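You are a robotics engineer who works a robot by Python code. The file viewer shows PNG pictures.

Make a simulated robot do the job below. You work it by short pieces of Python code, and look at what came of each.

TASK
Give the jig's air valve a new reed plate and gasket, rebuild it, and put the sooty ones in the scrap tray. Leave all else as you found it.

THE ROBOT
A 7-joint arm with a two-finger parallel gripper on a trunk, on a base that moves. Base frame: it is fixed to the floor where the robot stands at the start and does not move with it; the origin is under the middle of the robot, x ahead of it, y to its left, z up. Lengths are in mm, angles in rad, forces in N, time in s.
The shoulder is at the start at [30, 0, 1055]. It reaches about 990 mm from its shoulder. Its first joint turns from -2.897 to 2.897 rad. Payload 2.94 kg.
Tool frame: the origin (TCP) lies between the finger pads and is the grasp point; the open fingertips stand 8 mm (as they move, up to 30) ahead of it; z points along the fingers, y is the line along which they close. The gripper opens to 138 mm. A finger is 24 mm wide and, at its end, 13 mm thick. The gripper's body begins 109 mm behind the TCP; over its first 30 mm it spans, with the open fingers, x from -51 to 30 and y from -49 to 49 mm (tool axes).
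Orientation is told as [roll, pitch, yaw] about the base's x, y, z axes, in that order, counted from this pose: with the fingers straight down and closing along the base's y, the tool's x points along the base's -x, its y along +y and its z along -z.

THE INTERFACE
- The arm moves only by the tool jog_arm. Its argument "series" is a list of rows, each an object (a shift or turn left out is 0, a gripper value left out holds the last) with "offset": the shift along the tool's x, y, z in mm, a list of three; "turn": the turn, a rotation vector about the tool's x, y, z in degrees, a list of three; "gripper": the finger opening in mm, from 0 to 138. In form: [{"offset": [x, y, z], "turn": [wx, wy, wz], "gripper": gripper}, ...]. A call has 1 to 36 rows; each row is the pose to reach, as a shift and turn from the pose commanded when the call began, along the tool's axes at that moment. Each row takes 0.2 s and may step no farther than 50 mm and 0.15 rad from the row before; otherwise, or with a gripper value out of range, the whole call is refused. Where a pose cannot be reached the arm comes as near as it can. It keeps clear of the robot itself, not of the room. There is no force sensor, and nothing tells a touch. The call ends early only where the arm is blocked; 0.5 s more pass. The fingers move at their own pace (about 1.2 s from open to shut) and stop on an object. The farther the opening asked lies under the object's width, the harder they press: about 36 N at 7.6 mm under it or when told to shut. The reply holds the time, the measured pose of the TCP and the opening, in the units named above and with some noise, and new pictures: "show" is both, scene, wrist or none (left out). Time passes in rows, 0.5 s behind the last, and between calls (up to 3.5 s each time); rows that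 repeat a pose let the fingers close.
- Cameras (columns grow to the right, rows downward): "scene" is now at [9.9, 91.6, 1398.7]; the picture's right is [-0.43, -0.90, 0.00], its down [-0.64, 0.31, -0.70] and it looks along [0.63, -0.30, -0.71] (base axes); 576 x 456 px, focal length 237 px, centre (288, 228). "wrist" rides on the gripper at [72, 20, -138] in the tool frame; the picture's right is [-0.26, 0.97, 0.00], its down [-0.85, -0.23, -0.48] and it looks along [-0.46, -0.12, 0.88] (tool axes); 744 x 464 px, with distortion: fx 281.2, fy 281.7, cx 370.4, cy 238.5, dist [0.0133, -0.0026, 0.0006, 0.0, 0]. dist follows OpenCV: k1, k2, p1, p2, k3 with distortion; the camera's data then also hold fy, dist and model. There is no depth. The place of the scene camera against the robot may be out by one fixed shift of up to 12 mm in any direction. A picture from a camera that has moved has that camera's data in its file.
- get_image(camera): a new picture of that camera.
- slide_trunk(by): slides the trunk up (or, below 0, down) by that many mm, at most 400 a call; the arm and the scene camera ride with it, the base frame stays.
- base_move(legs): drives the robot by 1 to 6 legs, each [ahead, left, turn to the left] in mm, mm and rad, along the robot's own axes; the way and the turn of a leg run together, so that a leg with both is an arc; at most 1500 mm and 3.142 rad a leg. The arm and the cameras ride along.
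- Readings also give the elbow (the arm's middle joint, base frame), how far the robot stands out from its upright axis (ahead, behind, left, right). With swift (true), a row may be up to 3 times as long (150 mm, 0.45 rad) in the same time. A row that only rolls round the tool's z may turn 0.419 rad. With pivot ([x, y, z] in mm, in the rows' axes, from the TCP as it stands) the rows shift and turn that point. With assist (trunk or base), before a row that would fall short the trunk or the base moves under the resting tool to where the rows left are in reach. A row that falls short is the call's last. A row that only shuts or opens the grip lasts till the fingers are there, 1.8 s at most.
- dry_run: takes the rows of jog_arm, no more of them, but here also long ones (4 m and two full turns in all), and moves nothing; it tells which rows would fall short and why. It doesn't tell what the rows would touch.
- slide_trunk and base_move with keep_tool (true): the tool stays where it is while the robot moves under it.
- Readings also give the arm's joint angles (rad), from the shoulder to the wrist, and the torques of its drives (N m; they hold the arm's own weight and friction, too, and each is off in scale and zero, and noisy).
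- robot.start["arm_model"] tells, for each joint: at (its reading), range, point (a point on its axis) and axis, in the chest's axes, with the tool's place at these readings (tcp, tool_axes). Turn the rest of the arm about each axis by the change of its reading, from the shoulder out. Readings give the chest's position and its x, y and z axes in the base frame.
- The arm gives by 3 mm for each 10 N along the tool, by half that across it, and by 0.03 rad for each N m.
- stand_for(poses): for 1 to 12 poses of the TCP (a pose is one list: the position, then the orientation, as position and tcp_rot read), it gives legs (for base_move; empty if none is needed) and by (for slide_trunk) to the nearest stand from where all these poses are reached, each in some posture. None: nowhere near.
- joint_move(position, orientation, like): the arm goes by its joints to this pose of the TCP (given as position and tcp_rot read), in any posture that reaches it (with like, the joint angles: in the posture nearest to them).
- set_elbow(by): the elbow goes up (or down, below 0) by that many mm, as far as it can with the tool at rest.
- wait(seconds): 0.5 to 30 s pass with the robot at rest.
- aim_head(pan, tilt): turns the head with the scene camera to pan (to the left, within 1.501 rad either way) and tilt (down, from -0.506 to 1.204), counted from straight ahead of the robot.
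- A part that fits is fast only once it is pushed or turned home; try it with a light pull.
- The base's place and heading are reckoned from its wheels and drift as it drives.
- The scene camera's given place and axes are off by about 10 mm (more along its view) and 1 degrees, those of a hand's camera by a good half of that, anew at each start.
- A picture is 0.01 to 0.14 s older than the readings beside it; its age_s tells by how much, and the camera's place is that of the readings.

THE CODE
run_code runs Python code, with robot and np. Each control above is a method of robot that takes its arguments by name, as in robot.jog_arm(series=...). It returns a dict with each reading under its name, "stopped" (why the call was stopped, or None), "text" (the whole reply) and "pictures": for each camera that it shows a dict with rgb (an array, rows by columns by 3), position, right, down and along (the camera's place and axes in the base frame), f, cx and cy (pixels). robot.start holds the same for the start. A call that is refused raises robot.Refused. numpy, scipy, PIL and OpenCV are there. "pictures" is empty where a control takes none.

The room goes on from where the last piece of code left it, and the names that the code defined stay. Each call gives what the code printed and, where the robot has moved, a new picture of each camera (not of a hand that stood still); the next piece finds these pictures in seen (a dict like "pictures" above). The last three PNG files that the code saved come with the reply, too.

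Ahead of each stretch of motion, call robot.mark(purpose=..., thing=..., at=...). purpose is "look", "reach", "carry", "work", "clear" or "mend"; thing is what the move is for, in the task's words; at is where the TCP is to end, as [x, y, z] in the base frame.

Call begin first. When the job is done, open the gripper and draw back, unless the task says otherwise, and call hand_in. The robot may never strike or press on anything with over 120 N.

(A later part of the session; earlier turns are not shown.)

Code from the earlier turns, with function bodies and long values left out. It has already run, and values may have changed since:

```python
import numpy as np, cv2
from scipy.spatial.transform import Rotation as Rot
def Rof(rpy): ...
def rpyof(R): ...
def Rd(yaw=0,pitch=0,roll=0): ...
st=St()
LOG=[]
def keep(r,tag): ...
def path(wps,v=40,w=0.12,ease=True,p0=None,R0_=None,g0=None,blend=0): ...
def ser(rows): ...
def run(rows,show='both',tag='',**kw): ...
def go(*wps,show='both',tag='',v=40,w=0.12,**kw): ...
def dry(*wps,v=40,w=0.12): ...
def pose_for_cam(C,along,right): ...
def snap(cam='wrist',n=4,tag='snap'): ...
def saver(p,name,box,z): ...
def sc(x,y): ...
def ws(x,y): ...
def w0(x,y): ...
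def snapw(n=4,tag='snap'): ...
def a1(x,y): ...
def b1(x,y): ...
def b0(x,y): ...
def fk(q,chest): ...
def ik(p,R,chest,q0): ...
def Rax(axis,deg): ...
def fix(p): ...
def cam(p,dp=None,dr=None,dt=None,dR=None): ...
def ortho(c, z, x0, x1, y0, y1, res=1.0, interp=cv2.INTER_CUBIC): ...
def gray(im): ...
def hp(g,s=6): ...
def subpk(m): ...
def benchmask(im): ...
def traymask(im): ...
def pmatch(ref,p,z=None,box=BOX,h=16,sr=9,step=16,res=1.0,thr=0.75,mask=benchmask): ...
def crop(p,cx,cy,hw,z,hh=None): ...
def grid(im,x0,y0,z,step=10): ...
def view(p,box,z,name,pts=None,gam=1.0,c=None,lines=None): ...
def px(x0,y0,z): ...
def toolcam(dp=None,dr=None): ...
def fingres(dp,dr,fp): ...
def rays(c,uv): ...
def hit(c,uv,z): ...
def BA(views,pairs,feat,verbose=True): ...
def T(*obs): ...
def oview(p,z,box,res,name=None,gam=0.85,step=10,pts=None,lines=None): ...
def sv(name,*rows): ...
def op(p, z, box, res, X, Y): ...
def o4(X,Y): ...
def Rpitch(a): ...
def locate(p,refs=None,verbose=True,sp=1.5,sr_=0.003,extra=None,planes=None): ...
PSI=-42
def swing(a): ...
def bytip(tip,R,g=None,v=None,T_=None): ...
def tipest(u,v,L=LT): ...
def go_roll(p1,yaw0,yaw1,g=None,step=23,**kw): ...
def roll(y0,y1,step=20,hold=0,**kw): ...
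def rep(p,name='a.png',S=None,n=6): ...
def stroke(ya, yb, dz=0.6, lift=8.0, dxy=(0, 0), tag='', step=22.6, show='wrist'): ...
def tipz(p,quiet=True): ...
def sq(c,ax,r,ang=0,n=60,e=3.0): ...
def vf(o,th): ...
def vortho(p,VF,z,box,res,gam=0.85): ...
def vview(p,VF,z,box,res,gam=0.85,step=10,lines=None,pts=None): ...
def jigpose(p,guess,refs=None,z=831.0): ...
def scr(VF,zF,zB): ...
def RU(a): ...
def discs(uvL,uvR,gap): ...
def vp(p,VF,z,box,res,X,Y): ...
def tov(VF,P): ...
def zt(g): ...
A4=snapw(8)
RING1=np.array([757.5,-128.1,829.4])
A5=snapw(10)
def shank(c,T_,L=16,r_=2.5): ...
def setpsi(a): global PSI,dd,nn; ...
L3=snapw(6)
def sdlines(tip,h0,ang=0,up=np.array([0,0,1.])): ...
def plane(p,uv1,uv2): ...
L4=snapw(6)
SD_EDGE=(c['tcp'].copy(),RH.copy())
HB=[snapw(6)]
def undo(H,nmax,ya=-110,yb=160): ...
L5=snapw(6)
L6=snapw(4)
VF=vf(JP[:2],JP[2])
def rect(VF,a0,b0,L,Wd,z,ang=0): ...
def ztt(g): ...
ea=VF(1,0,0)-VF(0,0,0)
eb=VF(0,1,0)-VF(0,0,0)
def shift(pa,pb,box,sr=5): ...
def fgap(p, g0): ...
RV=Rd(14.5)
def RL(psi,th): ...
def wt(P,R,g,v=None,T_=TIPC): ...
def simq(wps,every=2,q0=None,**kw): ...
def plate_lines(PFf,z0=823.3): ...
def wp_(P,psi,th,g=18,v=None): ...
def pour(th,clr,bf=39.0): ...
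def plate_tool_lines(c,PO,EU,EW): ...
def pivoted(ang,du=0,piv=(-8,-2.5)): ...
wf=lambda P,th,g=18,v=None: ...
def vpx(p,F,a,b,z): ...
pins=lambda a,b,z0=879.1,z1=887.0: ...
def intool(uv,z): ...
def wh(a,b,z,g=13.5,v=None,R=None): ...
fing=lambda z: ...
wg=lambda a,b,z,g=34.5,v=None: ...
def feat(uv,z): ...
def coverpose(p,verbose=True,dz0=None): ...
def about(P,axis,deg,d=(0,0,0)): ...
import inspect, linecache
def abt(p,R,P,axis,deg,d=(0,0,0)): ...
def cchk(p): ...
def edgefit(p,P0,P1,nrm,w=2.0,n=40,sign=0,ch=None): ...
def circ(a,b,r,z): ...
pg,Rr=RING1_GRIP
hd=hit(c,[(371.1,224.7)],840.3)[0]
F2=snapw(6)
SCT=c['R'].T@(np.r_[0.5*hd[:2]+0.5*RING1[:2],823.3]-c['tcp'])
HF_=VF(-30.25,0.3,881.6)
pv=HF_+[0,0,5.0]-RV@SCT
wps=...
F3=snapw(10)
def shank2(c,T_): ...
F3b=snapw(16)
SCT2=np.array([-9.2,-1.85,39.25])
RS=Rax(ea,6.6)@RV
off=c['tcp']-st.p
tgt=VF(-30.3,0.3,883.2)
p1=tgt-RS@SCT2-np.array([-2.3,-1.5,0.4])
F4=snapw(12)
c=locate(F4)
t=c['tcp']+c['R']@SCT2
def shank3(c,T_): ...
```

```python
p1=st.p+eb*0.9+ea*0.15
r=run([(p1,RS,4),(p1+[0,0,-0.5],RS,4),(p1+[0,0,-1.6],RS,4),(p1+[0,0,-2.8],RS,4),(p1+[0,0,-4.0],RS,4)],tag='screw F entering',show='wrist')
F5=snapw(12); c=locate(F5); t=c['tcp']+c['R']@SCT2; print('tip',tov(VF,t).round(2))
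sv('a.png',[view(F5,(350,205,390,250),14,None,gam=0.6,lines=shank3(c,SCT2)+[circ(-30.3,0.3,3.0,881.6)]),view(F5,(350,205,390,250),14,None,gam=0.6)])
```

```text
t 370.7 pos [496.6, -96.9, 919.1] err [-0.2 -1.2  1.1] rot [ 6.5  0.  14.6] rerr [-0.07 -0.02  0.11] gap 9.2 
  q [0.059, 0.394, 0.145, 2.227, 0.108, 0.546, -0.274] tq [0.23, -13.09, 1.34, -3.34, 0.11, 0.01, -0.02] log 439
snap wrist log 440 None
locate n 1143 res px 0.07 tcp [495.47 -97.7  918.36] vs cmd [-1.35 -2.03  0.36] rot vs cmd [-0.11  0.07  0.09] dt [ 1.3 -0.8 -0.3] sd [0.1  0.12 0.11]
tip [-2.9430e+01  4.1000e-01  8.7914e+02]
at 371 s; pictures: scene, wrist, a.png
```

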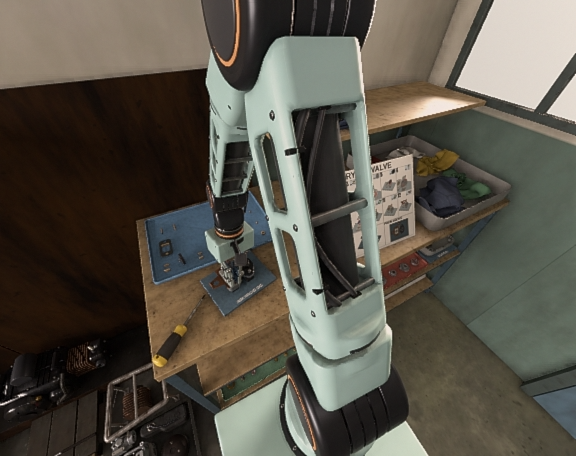

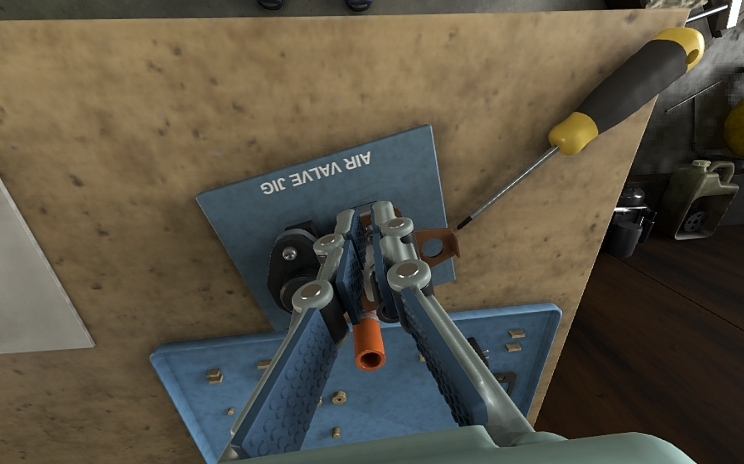

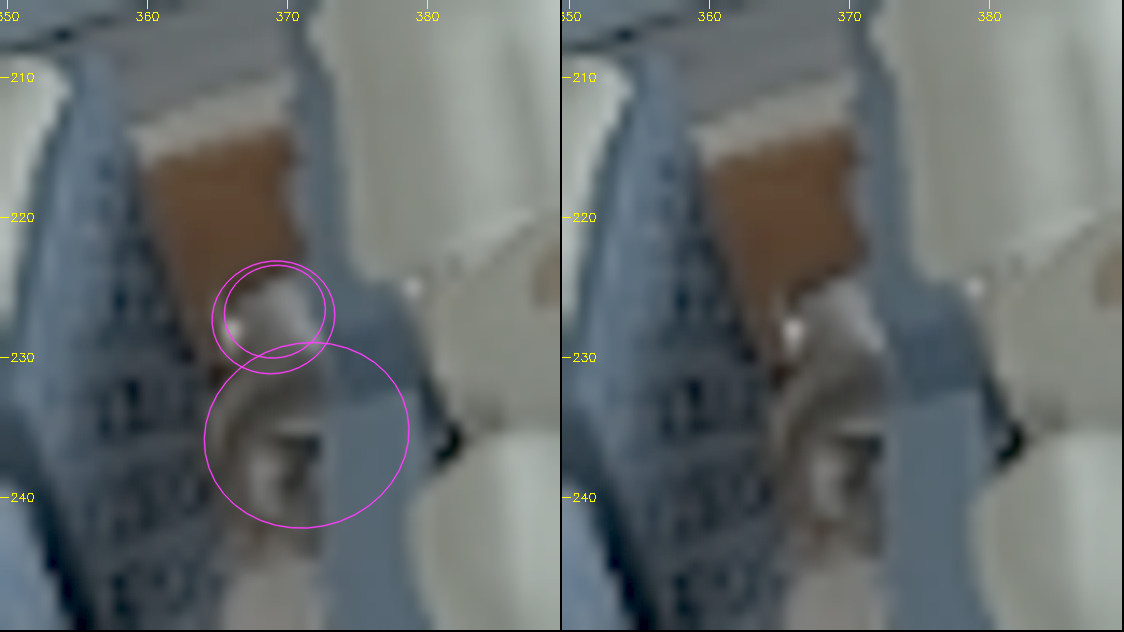

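```python
p1=st.p-ea*0.8
r=run([(p1+[0,0,-dz],RS,4) for dz in (0.4,1.6,3.0,4.3,5.4)],tag='screw F in bore',show='wrist')
F6=snapw(12); c=locate(F6); t=c['tcp']+c['R']@SCT2; print('tip',tov(VF,t).round(2))
sv('a.png',[view(F6,(350,205,390,250),14,None,gam=0.6,lines=shank3(c,SCT2)+[circ(-30.3,0.3,3.0,881.6)]),view(F6,(350,205,390,250),14,None,gam=0.6)])
```

```text
t 372.0 pos [494.6, -96.8, 914.7] err [-1.4 -0.9  2.1] rot [ 6.5 -0.1 14.6] rerr [-0.05 -0.07  0.11] gap 9.2 
  q [0.058, 0.405, 0.145, 2.231, 0.108, 0.531, -0.274] tq [-0.23, -12.96, 1.24, -2.93, 0.13, 0.14, 0.05] log 441
snap wrist log 442 None
locate n 1105 res px 0.07 tcp [495.01 -97.47 913.58] vs cmd [-1.04 -1.59  0.97] rot vs cmd [-0.12 -0.02  0.08] dt [ 0.1  0.8 -0.4] sd [0.1  0.12 0.11]
tip [-2.9760e+01  7.3000e-01  8.7437e+02]
at 372 s; pictures: scene, wrist, a.png
```

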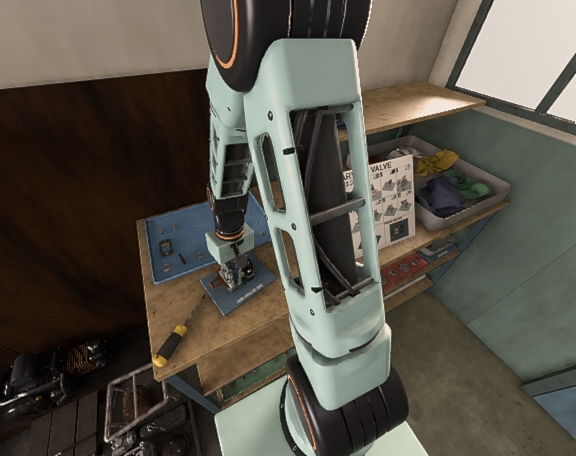

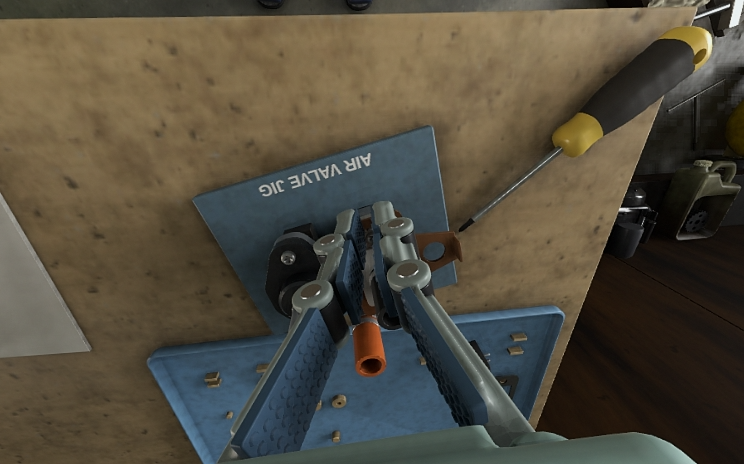

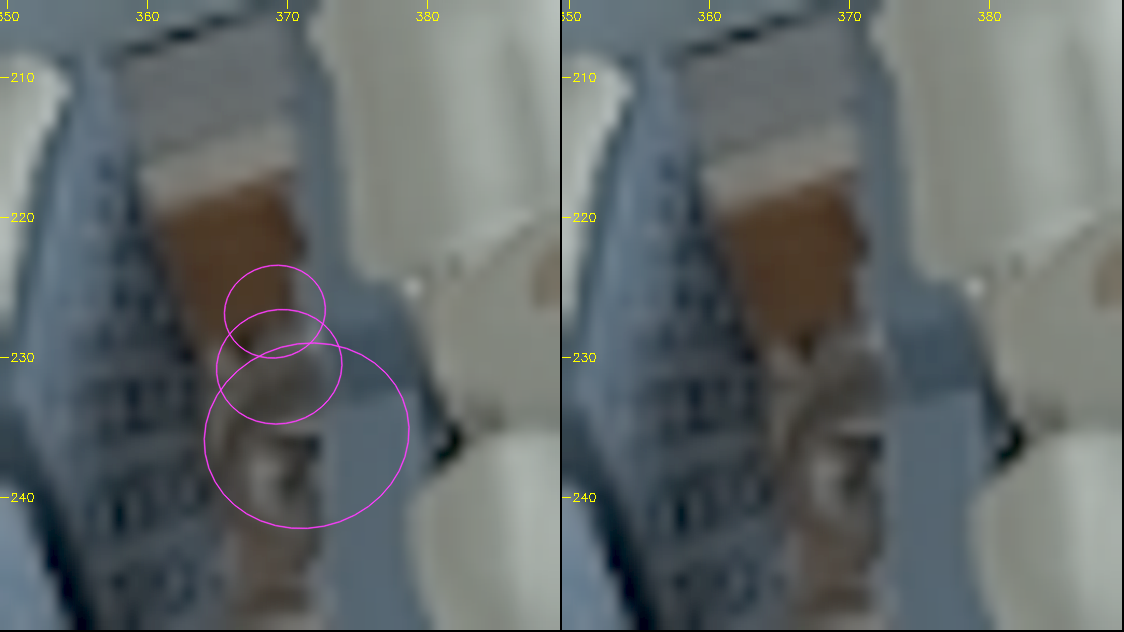

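```python
robot.mark(purpose='clear',thing='near cover screw',at=(st.p+[0,5,45]).tolist())
p1=st.p.copy()
r=go((p1,RS,20),(p1+[0,-1,14],RS,20,14),(p1+[-4,8,48],Rax(ea,2)@Rd(20),28,25),tag='screw F released',show='wrist')
F7=snapw(10); c=locate(F7)
sv('a.png',[vview(F7,VF,888.3,(-45,45,-25,25),8,gam=0.7,lines=[circ(-30.1,0.25,4.75,888.3)]),view(F7,(330,170,420,290),6,None,gam=0.7)])
pl,Rl=SD_EDGE; print(pl,np.degrees(rpyof(Rl)), cam(L6)['tcp'], PSI); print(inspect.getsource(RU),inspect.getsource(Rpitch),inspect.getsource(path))
```

```text
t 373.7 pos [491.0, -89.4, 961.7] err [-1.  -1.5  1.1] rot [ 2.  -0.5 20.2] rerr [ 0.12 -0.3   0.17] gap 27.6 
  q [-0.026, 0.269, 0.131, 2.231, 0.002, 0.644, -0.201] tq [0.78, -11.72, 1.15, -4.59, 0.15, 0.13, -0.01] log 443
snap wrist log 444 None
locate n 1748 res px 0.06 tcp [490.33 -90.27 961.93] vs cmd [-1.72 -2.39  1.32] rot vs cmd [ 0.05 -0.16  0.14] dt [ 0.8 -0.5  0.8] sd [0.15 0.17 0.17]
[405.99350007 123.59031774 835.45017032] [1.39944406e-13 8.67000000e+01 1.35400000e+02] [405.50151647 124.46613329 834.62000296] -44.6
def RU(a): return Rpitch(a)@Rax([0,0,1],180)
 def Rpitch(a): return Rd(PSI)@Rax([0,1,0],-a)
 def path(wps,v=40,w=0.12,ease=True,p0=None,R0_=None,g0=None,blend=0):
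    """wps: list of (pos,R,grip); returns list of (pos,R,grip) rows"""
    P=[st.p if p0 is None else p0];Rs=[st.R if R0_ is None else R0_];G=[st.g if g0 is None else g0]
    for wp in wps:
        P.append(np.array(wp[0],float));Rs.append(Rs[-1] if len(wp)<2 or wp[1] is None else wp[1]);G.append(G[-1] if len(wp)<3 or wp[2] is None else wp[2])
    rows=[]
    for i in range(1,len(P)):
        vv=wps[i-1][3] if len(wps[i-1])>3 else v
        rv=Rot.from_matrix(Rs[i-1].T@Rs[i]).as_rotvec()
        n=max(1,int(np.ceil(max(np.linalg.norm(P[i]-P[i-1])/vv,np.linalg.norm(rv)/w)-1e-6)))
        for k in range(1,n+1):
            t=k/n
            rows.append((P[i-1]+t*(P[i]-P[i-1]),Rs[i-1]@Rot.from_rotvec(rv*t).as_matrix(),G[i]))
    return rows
at 374 s; pictures: scene, wrist, a.png
```

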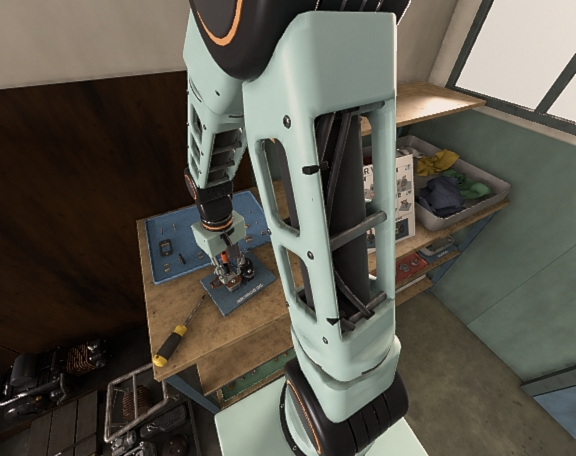

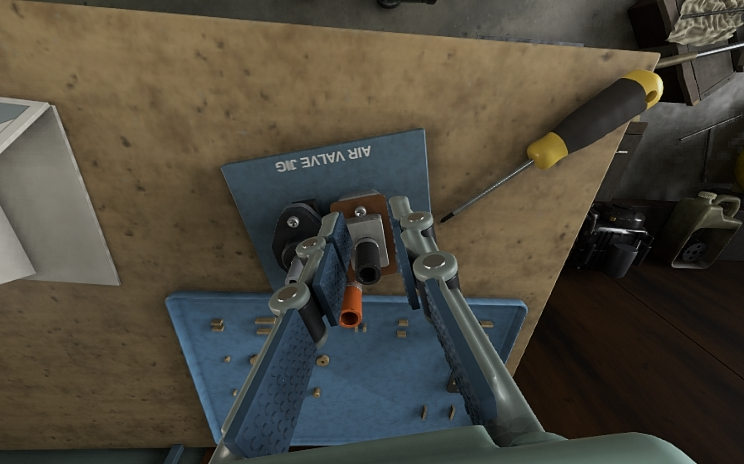

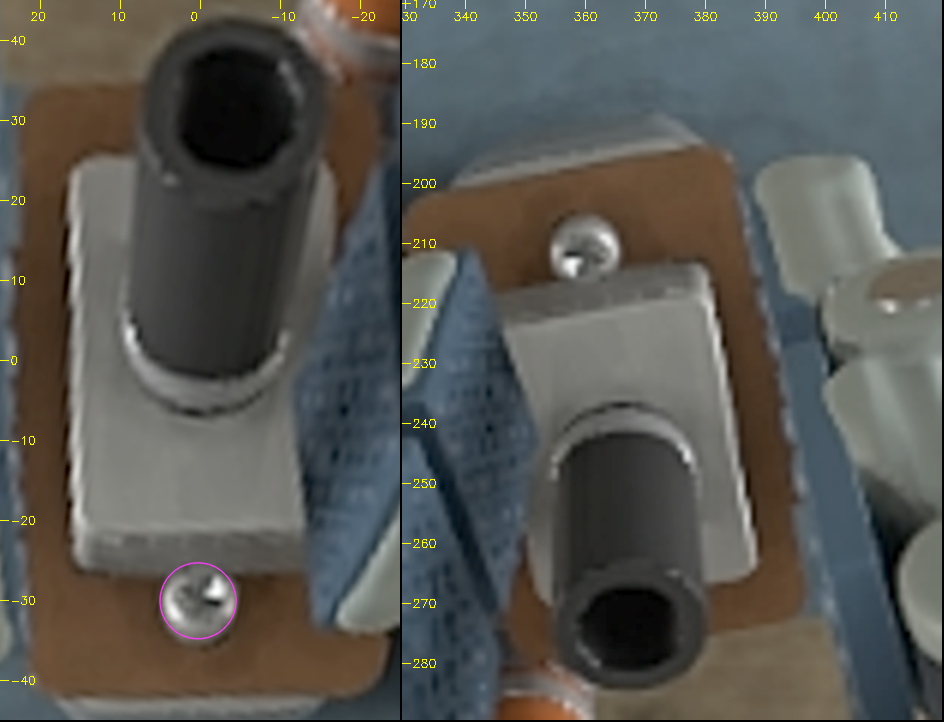

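```python
pH=np.array([406.3,124.2,835.6]);RH=RU(86.7)
wps=[(np.array([485,-45,985.]),Rd(58),46),(np.array([475,15,985.]),Rd(105)@Rax([0,1,0],15),46),(np.array([445,72,950.]),RU(45),46),(pH+[8,-8,55],RU(76),46),(pH+[0,0,12],RH,46,22)]
dry(*wps,w=0.14)
robot.mark(purpose='reach',thing='screwdriver',at=pH.tolist())
r=go(*wps,w=0.14,tag='overSD3')
L7=snapw(6);c=locate(L7)
print(cam(L3)['tcp'],cam(L5)['tcp'],cam(L6)['tcp'],cam(L4)['tcp'])
sv('a.png',[view(p,(320,150,420,330),5,None,gam=0.8) for p in (L7,L3,L6)])
```

```text
every row is in reach
t 379.2 pos [404.4, 123.0, 848.3] err [-1.9 -1.2  0.7] rot [ -1.1  86.8 134.1] rerr [-0.03 -0.12 -0.13] gap 45.7 
  q [-1.279, 1.372, 0.15, 1.546, -1.079, 1.752, -0.126] tq [0.59, -20.26, 0.9, -0.11, -0.16, 1.84, 0.07] log 446
snap wrist log 447 None
locate n 171 res px 0.04 tcp [403.69 123.58 847.99] vs cmd [-2.61 -0.62  0.39] rot vs cmd [-0.15 -0.27  0.12] dt [-1.5  1.  -1.4] sd [0.65 0.22 0.38]
[405.91165177 121.00447447 850.33894264] [403.58631046 125.48173374 845.83732149] [405.50151647 124.46613329 834.62000296] [405.99350007 123.59031774 835.45017032]
at 379 s; pictures: scene, wrist, a.png
```

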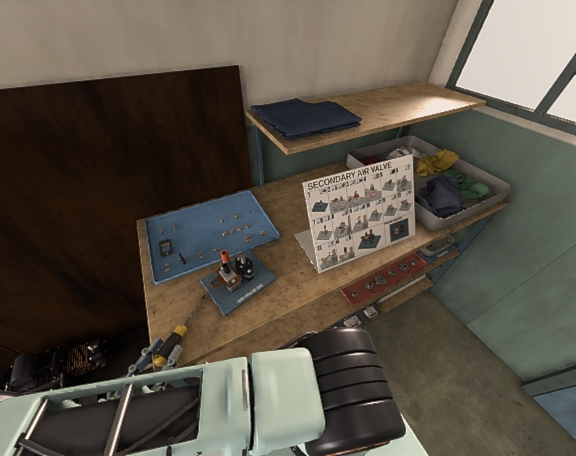

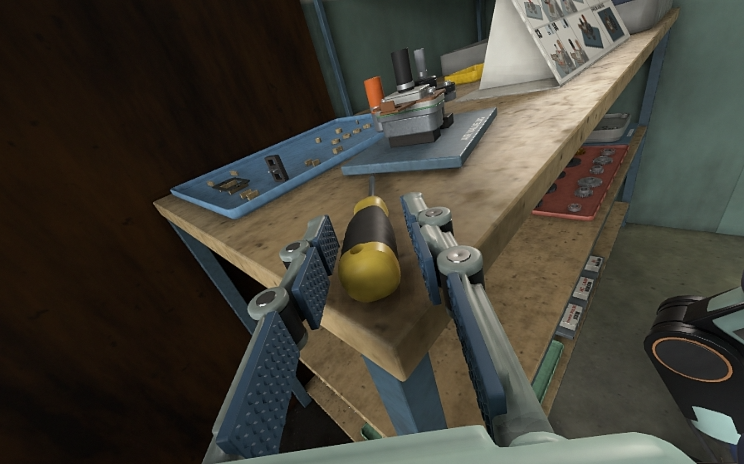

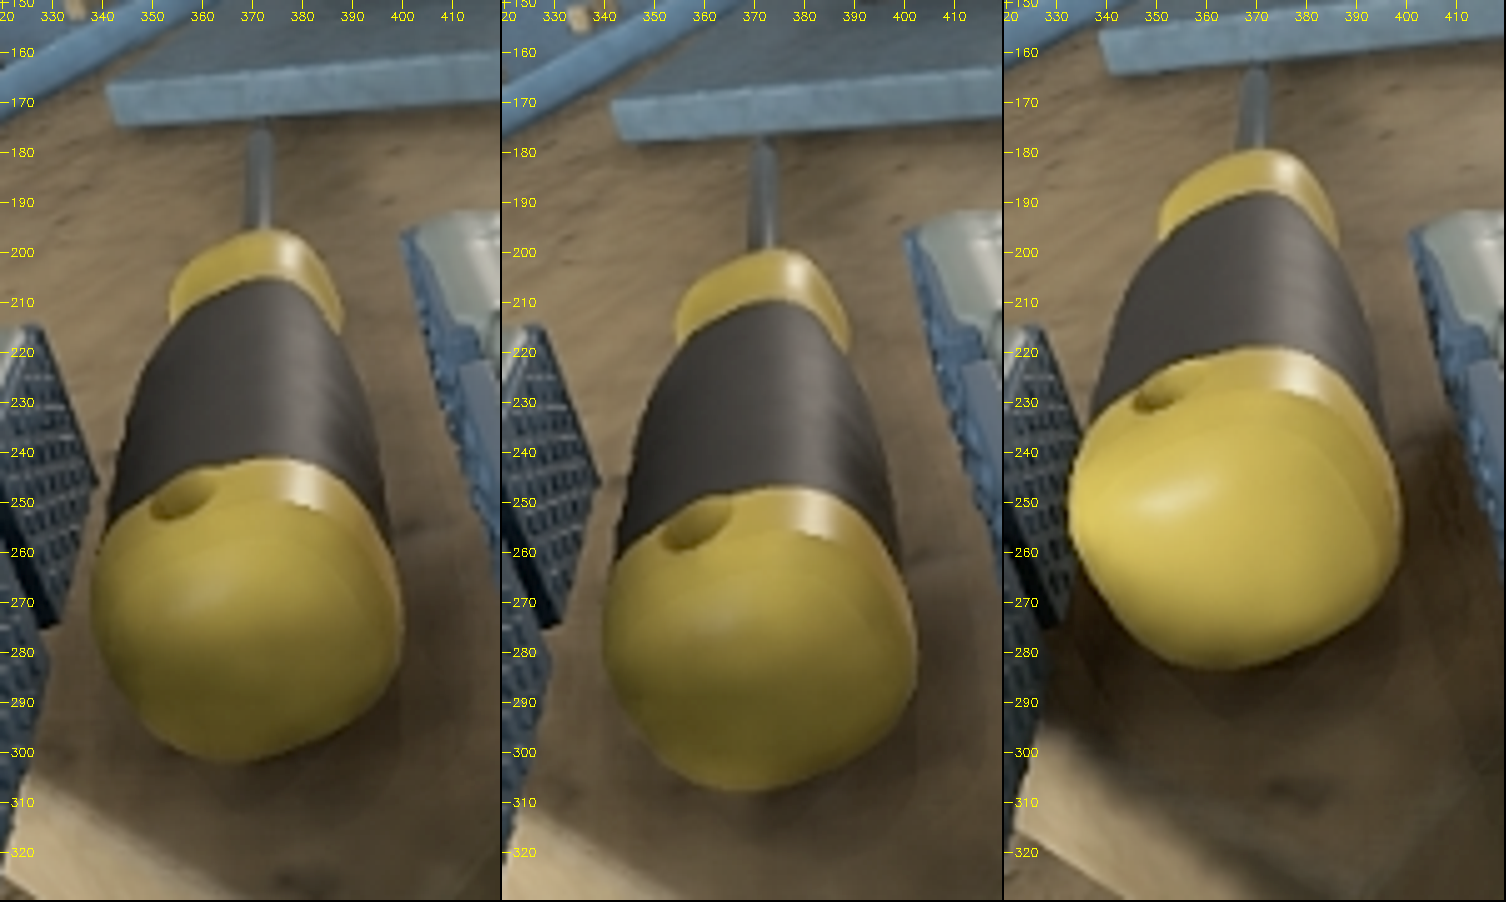

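```python
pH=np.array([407.0,124.0,835.3])
r=go((pH+[0,0,3],RH,46,12),(pH,RH,46),(pH,RH,46),(pH,RH,15),tag='gripSD3',show='wrist')
L8=snapw(6);c=locate(L8)
print(shift(L4,L8,(362,158,378,178),4),shift(L4,L8,(345,178,392,200),4),shift(L4,L8,(340,215,395,280),6))
sv('a.png',[view(p,(320,150,420,310),6,None,gam=0.8) for p in (L8,L4)])
```

```text
t 380.5 pos [405.8, 121.8, 836.6] err [-1.2 -2.2  1.3] rot [ -0.7  86.7 134.6] rerr [-0.   -0.06 -0.07] gap 33.2 
  q [-1.281, 1.401, 0.145, 1.518, -1.082, 1.747, -0.126] tq [0.33, -19.61, 0.77, -0.17, -0.12, 1.89, 0.02] log 448
snap wrist log 449 None
locate n 162 res px 0.04 tcp [405.68 123.08 836.41] vs cmd [-1.32 -0.92  1.11] rot vs cmd [-0.12 -0.14 -0.03] dt [ 0.1  0.2 -1.8] sd [0.65 0.3  0.39]
(np.float32(-1.52), np.float32(1.58), 0.98) (np.float32(-0.44), np.float32(1.87), 0.99) (np.float32(1.31), np.float32(1.9), 0.99)
at 381 s; pictures: scene, wrist, a.png
```

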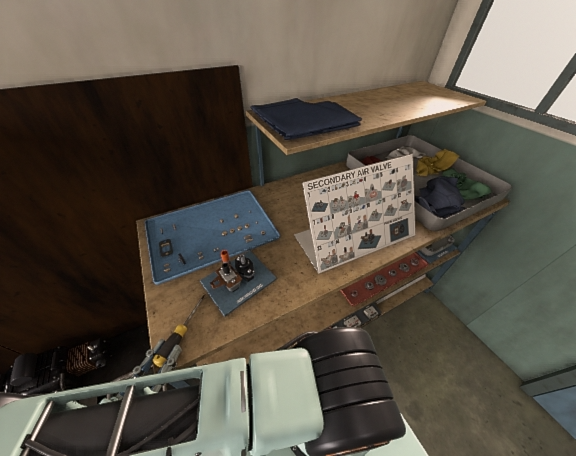

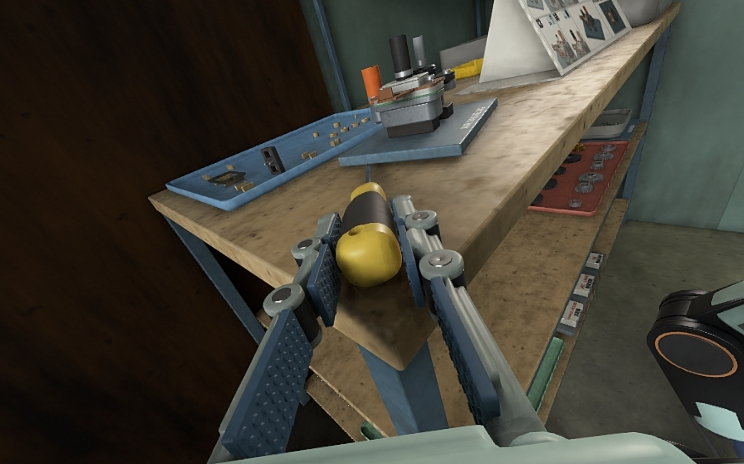

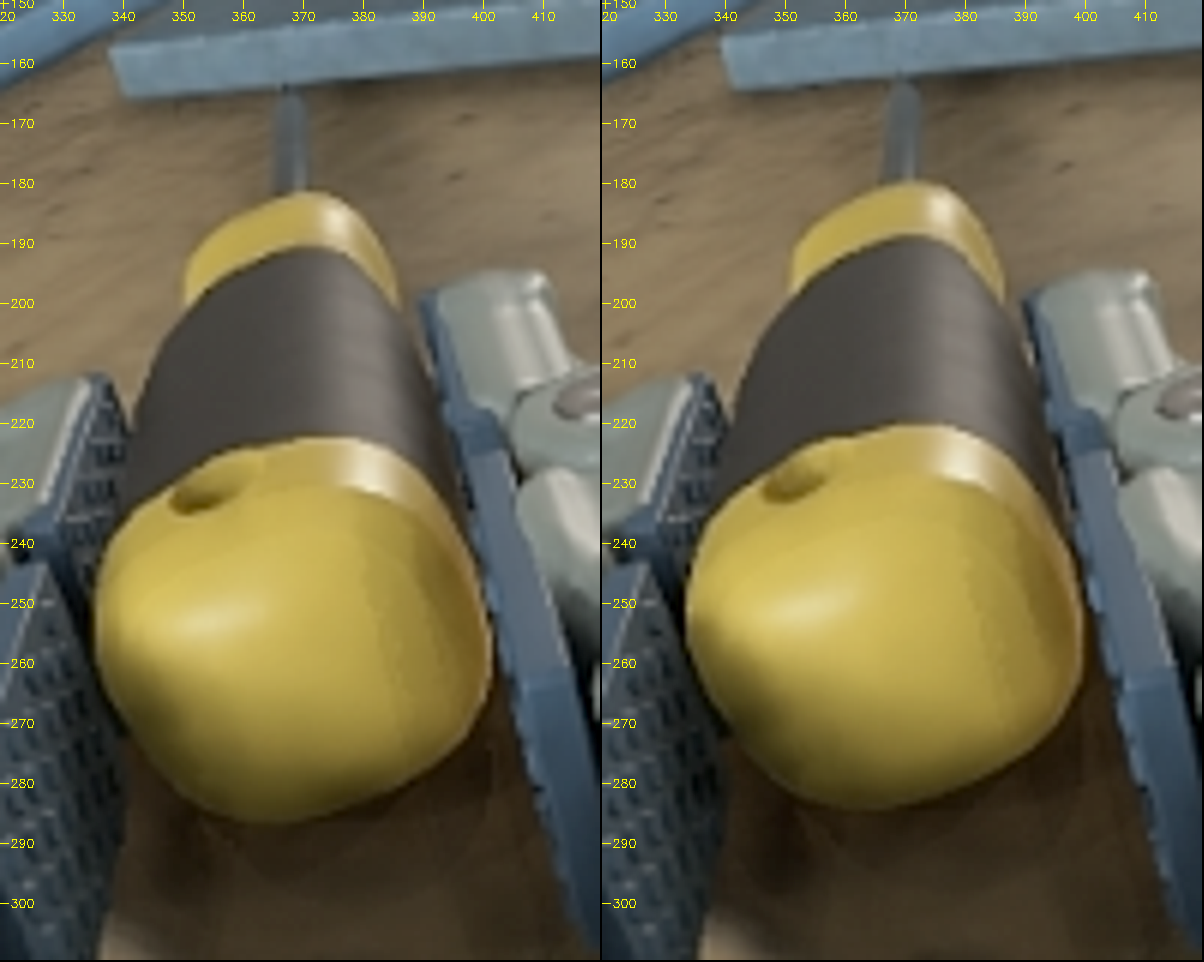

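```python
TIP=tipest(369.8-1.5,163.3+1.6); print(TIP)
SB=VF(30,0.2,888.7); SF=VF(-30.1,0.25,888.7)
tip0=st.p+st.R@TIP
wps=[(st.p+[-1,1,12],st.R,15,12),bytip(tip0+[-3,3,55],RU(83),15,45),bytip([535,5,925],RU(66),15),bytip([548,-10,955],RU(42),15),bytip([560,-45,960],RU(16),15),bytip([SB[0]+3,SB[1]+4,940],Rd(152),15),bytip([SB[0]+1.2,SB[1]+1.2,895],Rd(160),15,20,T_=TIP)]
dry(*wps,w=0.14)
robot.mark(purpose='carry',thing='screwdriver to the far cover screw',at=wps[-1][0].tolist())
r=go(*wps,w=0.14,tag='overB2')
B5=snapw(10);c=locate(B5)
print('tip',tov(VF,c['tcp']+c['R']@TIP).round(2))
sv('a.png',[view(B5,(340,135,400,195),12,None,gam=0.8,pts=[SB,c['tcp']+c['R']@TIP]),view(HB[-1],(340,135,400,195),12,None,gam=0.8)])
```

```text
[ -1.68377147  -1.31045952 181.5       ]
every row is in reach
t 384.9 pos [563.3, -79.7, 1078.5] err [-0.3 -0.9  2. ] rot [1.000e-01 5.000e-01 1.599e+02] rerr [-0.21 -0.41 -0.15] gap 33.2 
  q [-0.098, 0.236, 0.082, 1.862, -0.026, 1.038, -2.601] tq [0.38, -13.75, 0.99, -6.31, -0.1, -0.04, 0.05] log 451
snap wrist log 452 None
locate n 601 res px 0.07 tcp [ 563.44  -81.05 1079.09] vs cmd [-0.14 -2.25  2.59] rot vs cmd [-0.14 -0.53 -0.23] dt [ 0.5 -1.2 -0.1] sd [0.52 0.44 0.2 ]
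tip [ 32.28  -1.94 897.58]
at 385 s; pictures: scene, wrist, a.png
```

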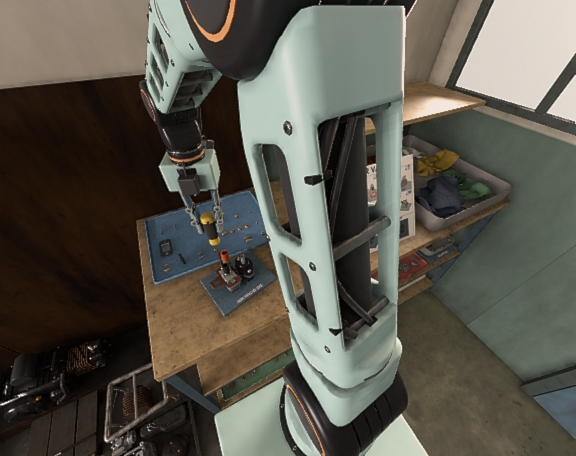

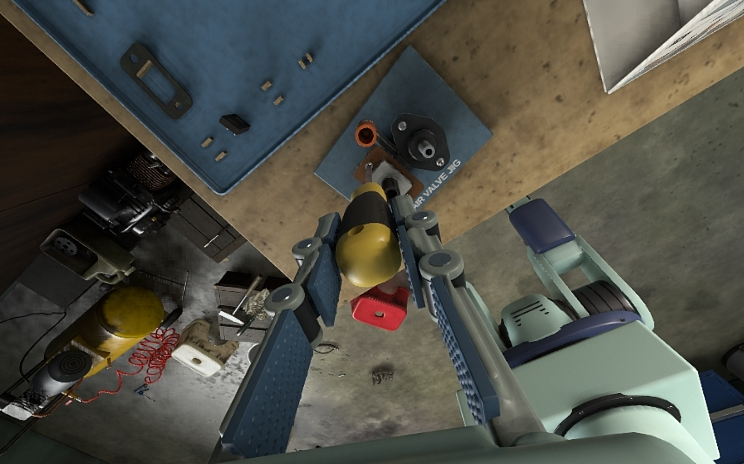

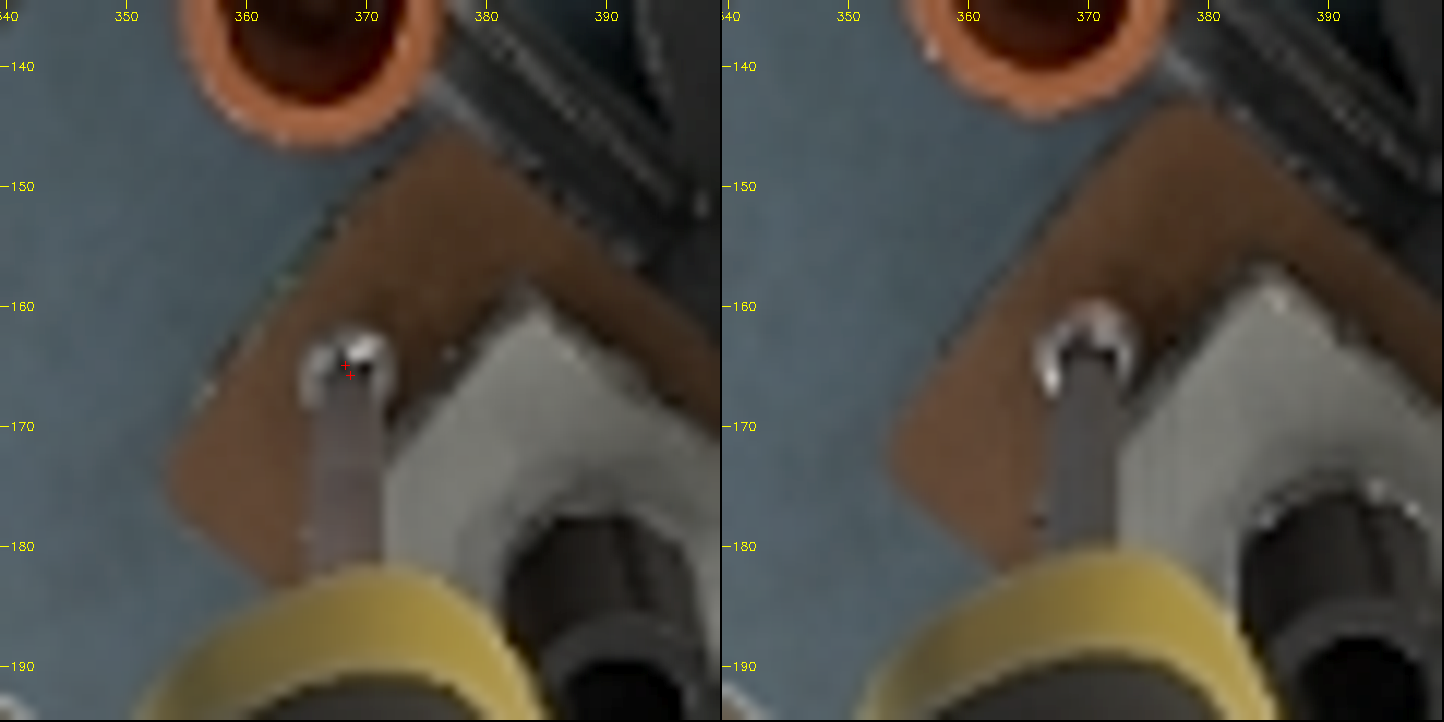

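```python
def serp(rows,T_):
    t0=st.p+st.R@T_; out=[]
    for p,R,g in rows:
        out.append(dict(offset=[float(round(x,3)) for x in st.R.T@(p+R@T_-t0)],turn=[float(round(x,4)) for x in np.degrees(Rot.from_matrix(st.R.T@R).as_rotvec())],gripper=float(g)))
    return out
t0=st.p+st.R@TIP
rows=[(t0-Rd(y)@TIP,Rd(y),15) for y in np.linspace(160,-110,13)[1:]]
s=serp(rows,TIP); print(s[0],s[7],s[8],s[-1]); print(ser(rows)[8])
for kw in (dict(pivot=TIP.tolist()),):
    try: print(robot.dry_run(series=s,**kw)['text'])
    except Exception as e: print('ERR',e)
```

```text
{'offset': [0.0, 0.0, 0.0], 'turn': [0.0, 0.0, 22.5], 'gripper': 15.0} {'offset': [0.0, 0.0, 0.0], 'turn': [0.0, 0.0, 180.0], 'gripper': 15.0} {'offset': [0.0, 0.0, 0.0], 'turn': [-0.0, -0.0, -157.5], 'gripper': 15.0} {'offset': [0.0, 0.0, 0.0], 'turn': [-0.0, -0.0, -90.0], 'gripper': 15.0}
{'offset': [-2.737882322505255, -3.1655176898633557, 0.0], 'turn': [-0.0, -0.0, -157.50000000000003], 'gripper': 15.0}
would fall short: row 9, 10, 11, 12 (row 9: joint 6, 7 at its end (1 is at the shoulder); short by 1.0 mm and 1.309 rad; another posture of the arm reaches the last pose; with assist the robot looks for a place from which the rows are in reach)
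at 385 s; pictures: scene, wrist
```

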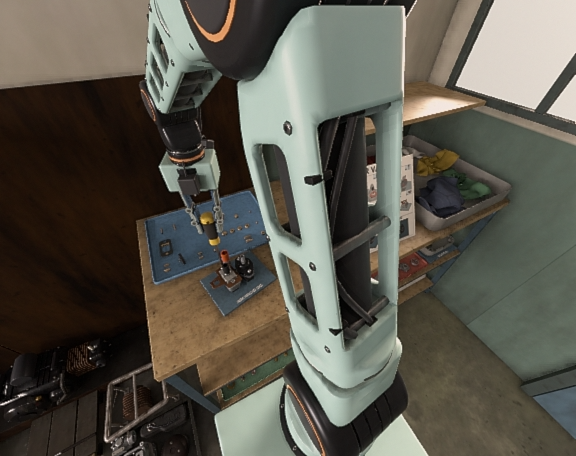

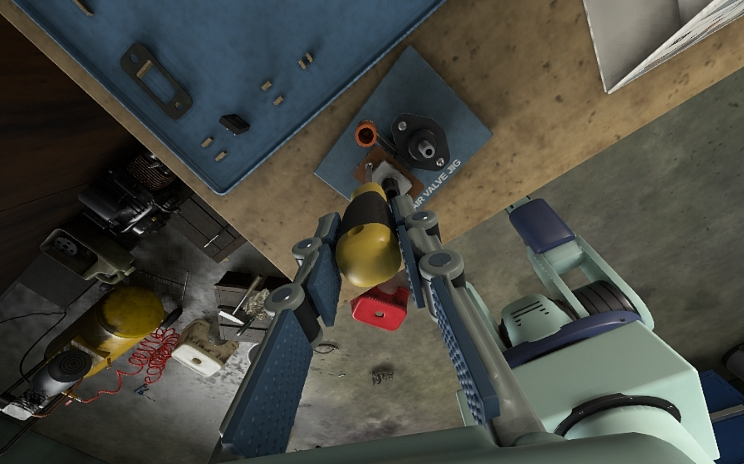

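```python
def prow(items,y0):
    # items: (tip shift in base axes, yaw, grip); pure rolls about the tip
    return [dict(offset=[float(x) for x in st.R.T@np.array(d,float)],turn=[0.,0.,float(y0-y)],gripper=float(g)) for d,y,g in items]
s=prow([((0,0,0),y,15) for y in np.linspace(160,-110,13)[1:]],160)
print(robot.dry_run(series=s,pivot=TIP.tolist())['text'])
s=prow([((0,0,0),y,15) for y in np.linspace(160,-140,14)[1:]],160)
print(robot.dry_run(series=s,pivot=TIP.tolist())['text'])
for i in range(75,130):
    l=LOG[i]
    if l['tag']!='snap': print(i,l['tag'],[k for k in l if k not in('rgb','position','right','down','along','f','cx','cy','fy','dist','model','age_s','tag')]); break
```

```text
every row is in reach
every row is in reach
75 pullF ['tcp', 'R', 'cam', 'gap']
at 385 s; pictures: scene, wrist
```

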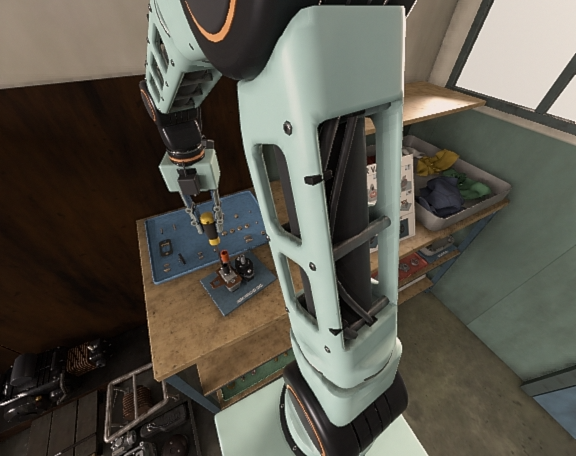

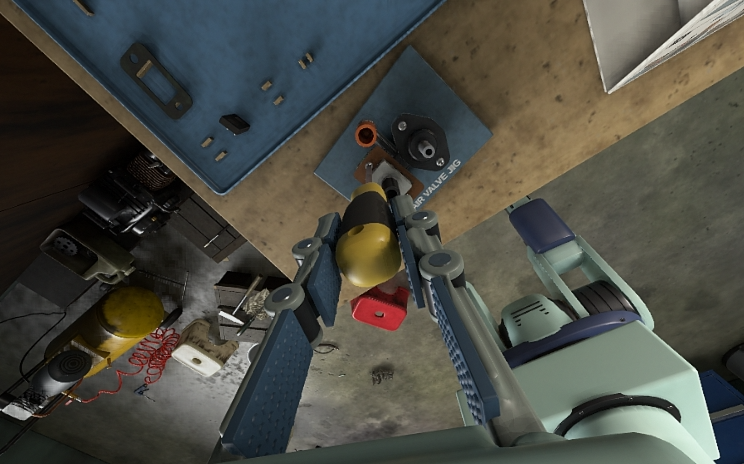

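```python
robot.mark(purpose='reach',thing='far cover screw, with the screwdriver',at=(SB+[0,0,181.5]).tolist())
d=-2.1*ea+2.0*eb
r=go((st.p+d+[0,0,-2.5],st.R,15),(st.p+d+[0,0,-5.0],st.R,15),tag='atB2',show='wrist')
B6=snapw(10);c=locate(B6)
print('tip',tov(VF,c['tcp']+c['R']@TIP).round(2))
sv('a.png',[view(B6,(350,150,385,185),18,None,gam=0.8,pts=[SB,c['tcp']+c['R']@TIP]),view(B6,(350,150,385,185),18,None,gam=0.8)])
```

```text
t 385.7 pos [561.4, -78.7, 1072.9] err [ 0.4 -1.3  1.4] rot [-1.000e-01  2.000e-01  1.601e+02] rerr [-0.02 -0.23  0.08] gap 33.2 
  q [-0.099, 0.241, 0.084, 1.873, -0.024, 1.028, -2.604] tq [0.54, -14.14, 0.79, -6.24, 0.01, -0.08, -0.02] log 453
snap wrist log 454 None
locate n 569 res px 0.06 tcp [ 561.16  -78.5  1072.6 ] vs cmd [ 0.12 -1.11  1.1 ] rot vs cmd [ 0.03 -0.15  0.25] dt [-0.6 -0.1 -0.5] sd [0.54 0.46 0.2 ]
tip [ 29.68   1.92 891.09]
at 386 s; pictures: scene, wrist, a.png
```

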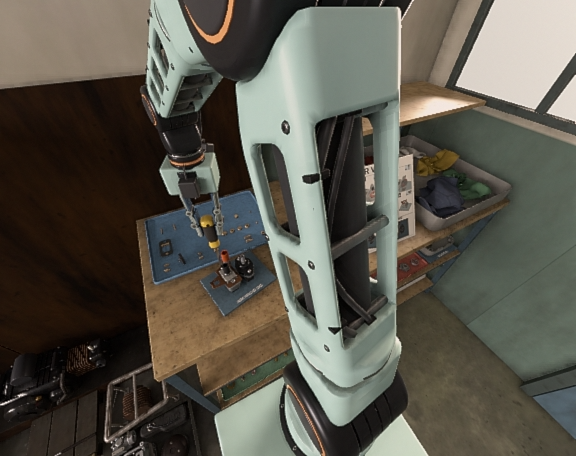

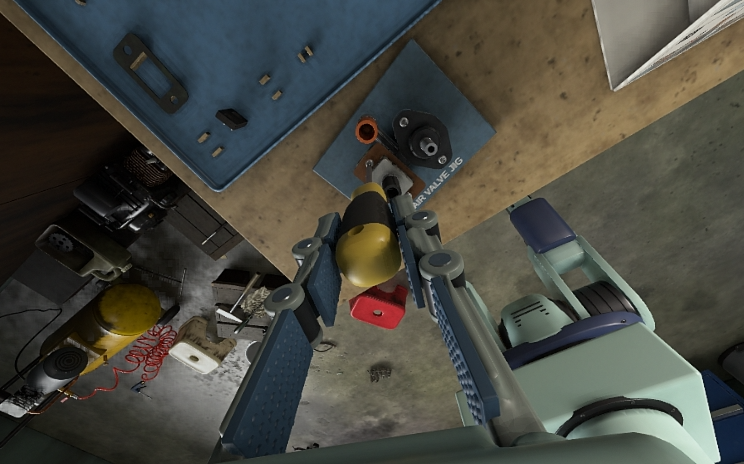

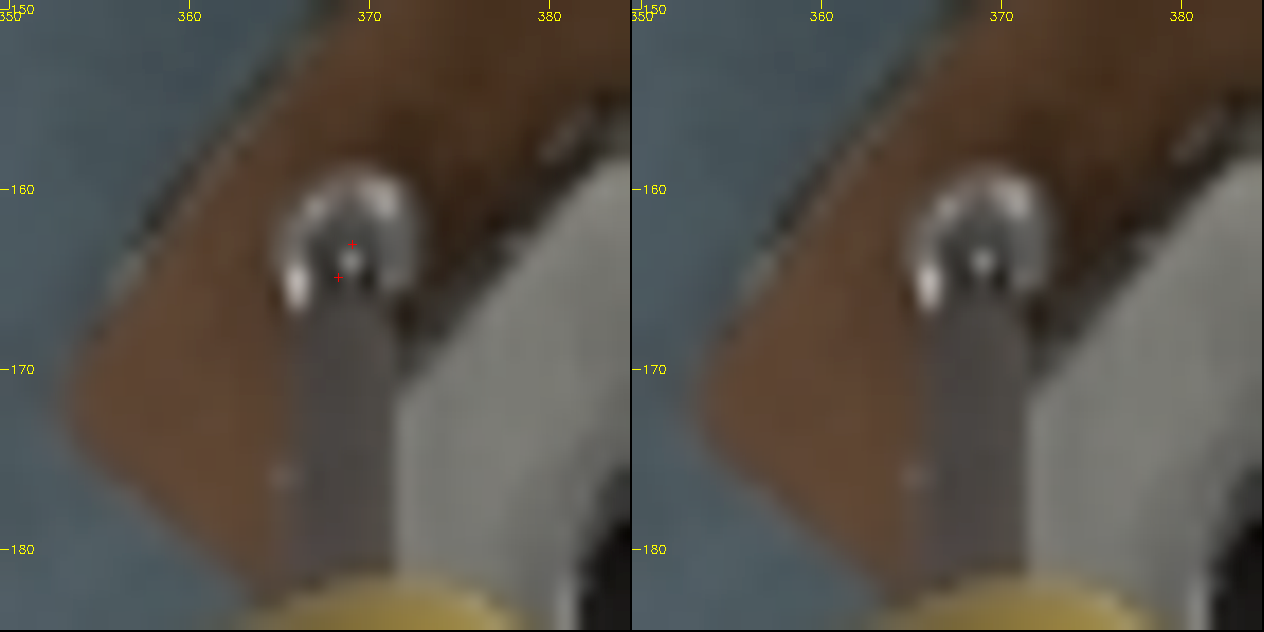

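```python
TIP=tipest(368.55,164.9); print(TIP)
def prun(items,y0,tag='',show='wrist'):
    s=prow(items,y0); t0=st.p+st.R@TIP
    r=robot.jog_arm(series=s,pivot=TIP.tolist(),show=show); st.last=r
    d,y,g=items[-1]; st.R=Rd(y); st.p=t0+np.array(d,float)-st.R@TIP; st.g=g
    if r['stopped']:
        print('STOPPED',r['stopped'],r['text']); st.p=np.array(r['position'],float); st.R=Rof(r['tcp_rot'])
    keep(r,tag); e=np.array(r['position'])-st.p
    print('t',r['t'],'err',e.round(1),'yaw',round(np.degrees(r['tcp_rot'][2]),1),'rerr',np.degrees(Rot.from_matrix(Rof(r['tcp_rot'])@st.R.T).as_rotvec()).round(2),'gap',r['finger_gap'],'tq',r['joint torques'])
    return r
robot.mark(purpose='work',thing='far cover screw: screw it in',at=(SB+[0,0,178]).tolist())
d=0.3*ea-1.5*eb
r=go((st.p+d+[0,0,-0.7],st.R,15),(st.p+d+[0,0,-2.8],st.R,15),(st.p+d+[0,0,-5.2],st.R,15),tag='inB2',show='wrist')
B7=snapw(8);c=locate(B7);print('tip',tov(VF,c['tcp']+c['R']@TIP).round(2))
try:
    r=prun([((0,0,0),y,15) for y in np.linspace(160,-110,13)[1:]],160,tag='Bt1')
    B8=snapw(8);c=locate(B8);print('tip',tov(VF,c['tcp']+c['R']@TIP).round(2))
    sv('a.png',[view(p,(345,145,395,190),12,None,gam=0.8) for p in (B7,B8)])
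except robot.Refused as e:
    print('refused',e); sv('a.png',[view(p,(345,145,395,190),12,None,gam=0.8) for p in (B7,)])
```

```text
[ -1.75662404  -1.03979675 181.5       ]
t 386.4 pos [561.3, -79.6, 1069.4] err [-0.4 -0.8  3.1] rot [ -0.2   0.2 160.1] rerr [ 0.08 -0.27  0.08] gap 33.2 
  q [-0.096, 0.244, 0.084, 1.88, -0.023, 1.016, -2.606] tq [0.3, -10.92, 0.77, -4.65, -0.17, -0.17, 0.01] log 455
snap wrist log 456 None
locate n 579 res px 0.06 tcp [ 561.22  -80.78 1069.68] vs cmd [-0.49 -2.01  3.38] rot vs cmd [ 0.08 -0.3   0.06] dt [-0.6 -2.1  1. ] sd [0.54 0.43 0.2 ]
tip [ 2.9450e+01 -4.4000e-01  8.8818e+02]
t 389.3 err [-0.3 -0.8  1.8] yaw -110.1 rerr [ 0.04 -0.56 -0.12] gap 33.2 tq [0.3, -11.32, 0.06, -4.5, 0.11, 0.4, -0.01]
snap wrist log 458 None
locate n 1382 res px 0.09 tcp [ 561.75  -76.49 1068.6 ] vs cmd [-0.25 -0.59  2.3 ] rot vs cmd [ 0.13 -0.52 -0.14] dt [ 2.1 -1.2 -0.8] sd [0.34 0.27 0.24]
tip [3.0750e+01 8.5000e-01 8.8709e+02]
at 389 s; pictures: scene, wrist, a.png
```

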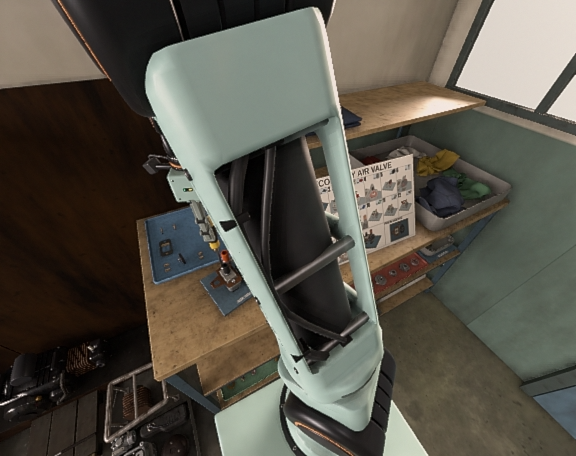

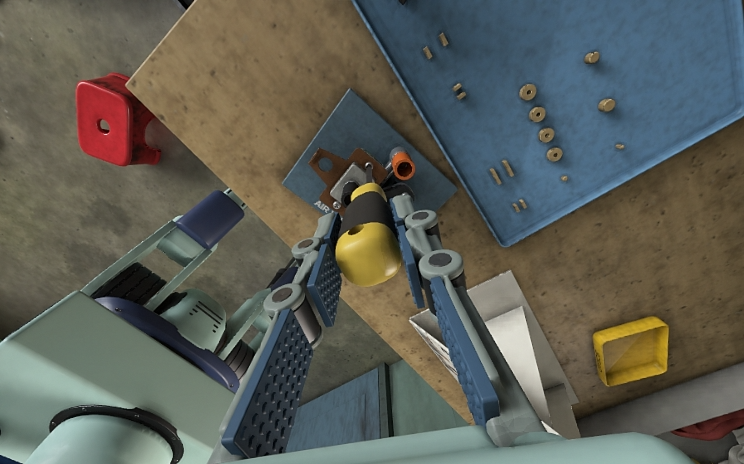

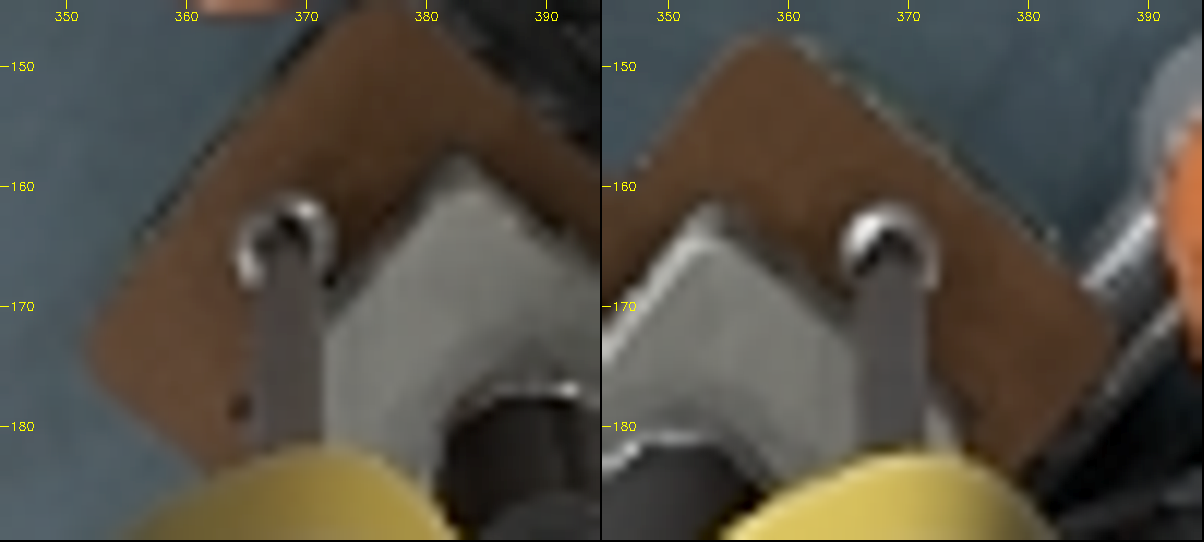

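```python
def cw(y_now,dz,ya=160,yb=-110,lift=8.0,dxy=(0,0),tag='cw',step=22.6):
    g=st.g; up=np.array([0,0,lift]); dn=np.array([dxy[0],dxy[1],dz])
    n=int(np.ceil(abs(ya-y_now)/step-1e-6)); m=int(np.ceil(abs(ya-yb)/step-1e-6))
    it=[(up,y_now,g)]*2+[(up,y,g) for y in np.linspace(y_now,ya,n+1)[1:]]
    it+=[(np.r_[dn[:2],lift-2.0],ya,g),(dn,ya,g),(dn,ya,g)]+[(dn,y,g) for y in np.linspace(ya,yb,m+1)[1:]]
    return prun(it,y_now,tag=tag)
def tipv(n=6):
    p=snapw(n); c=locate(p,verbose=False); t=tov(VF,c['tcp']+c['R']@TIP); print('   tip',t.round(2),'give',round(c['tcp'][2]-st.p[2],2)); return p,t
HB2=[B8]
for dz in (-1.4,-0.6):
    r=cw(-110,dz); p,t=tipv(); HB2.append(p)
    if abs(r['joint torques'][6])>0.2 or r['stopped']: break
sv('a.png',[view(p,(345,145,395,190),10,None,gam=0.8) for p in HB2])
```

```text
t 395.6 err [ 0.7 -1.9  2.9] yaw -110.0 rerr [ 0.34 -0.24 -0.01] gap 33.2 tq [-0.08, -10.59, -0.24, -4.07, -0.14, 0.27, 0.02]
snap wrist log 460 None
   tip [3.0500e+01 6.8000e-01 8.8646e+02] give 3.07
t 401.9 err [-0.8  0.5  4. ] yaw -109.6 rerr [-0.34 -0.43  0.39] gap 33.2 tq [0.68, -10.92, -0.4, -4.68, 0.32, 0.33, -0.02]
snap wrist log 462 None
   tip [3.0370e+01 6.3000e-01 8.8584e+02] give 3.04
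at 402 s; pictures: scene, wrist, a.png
```

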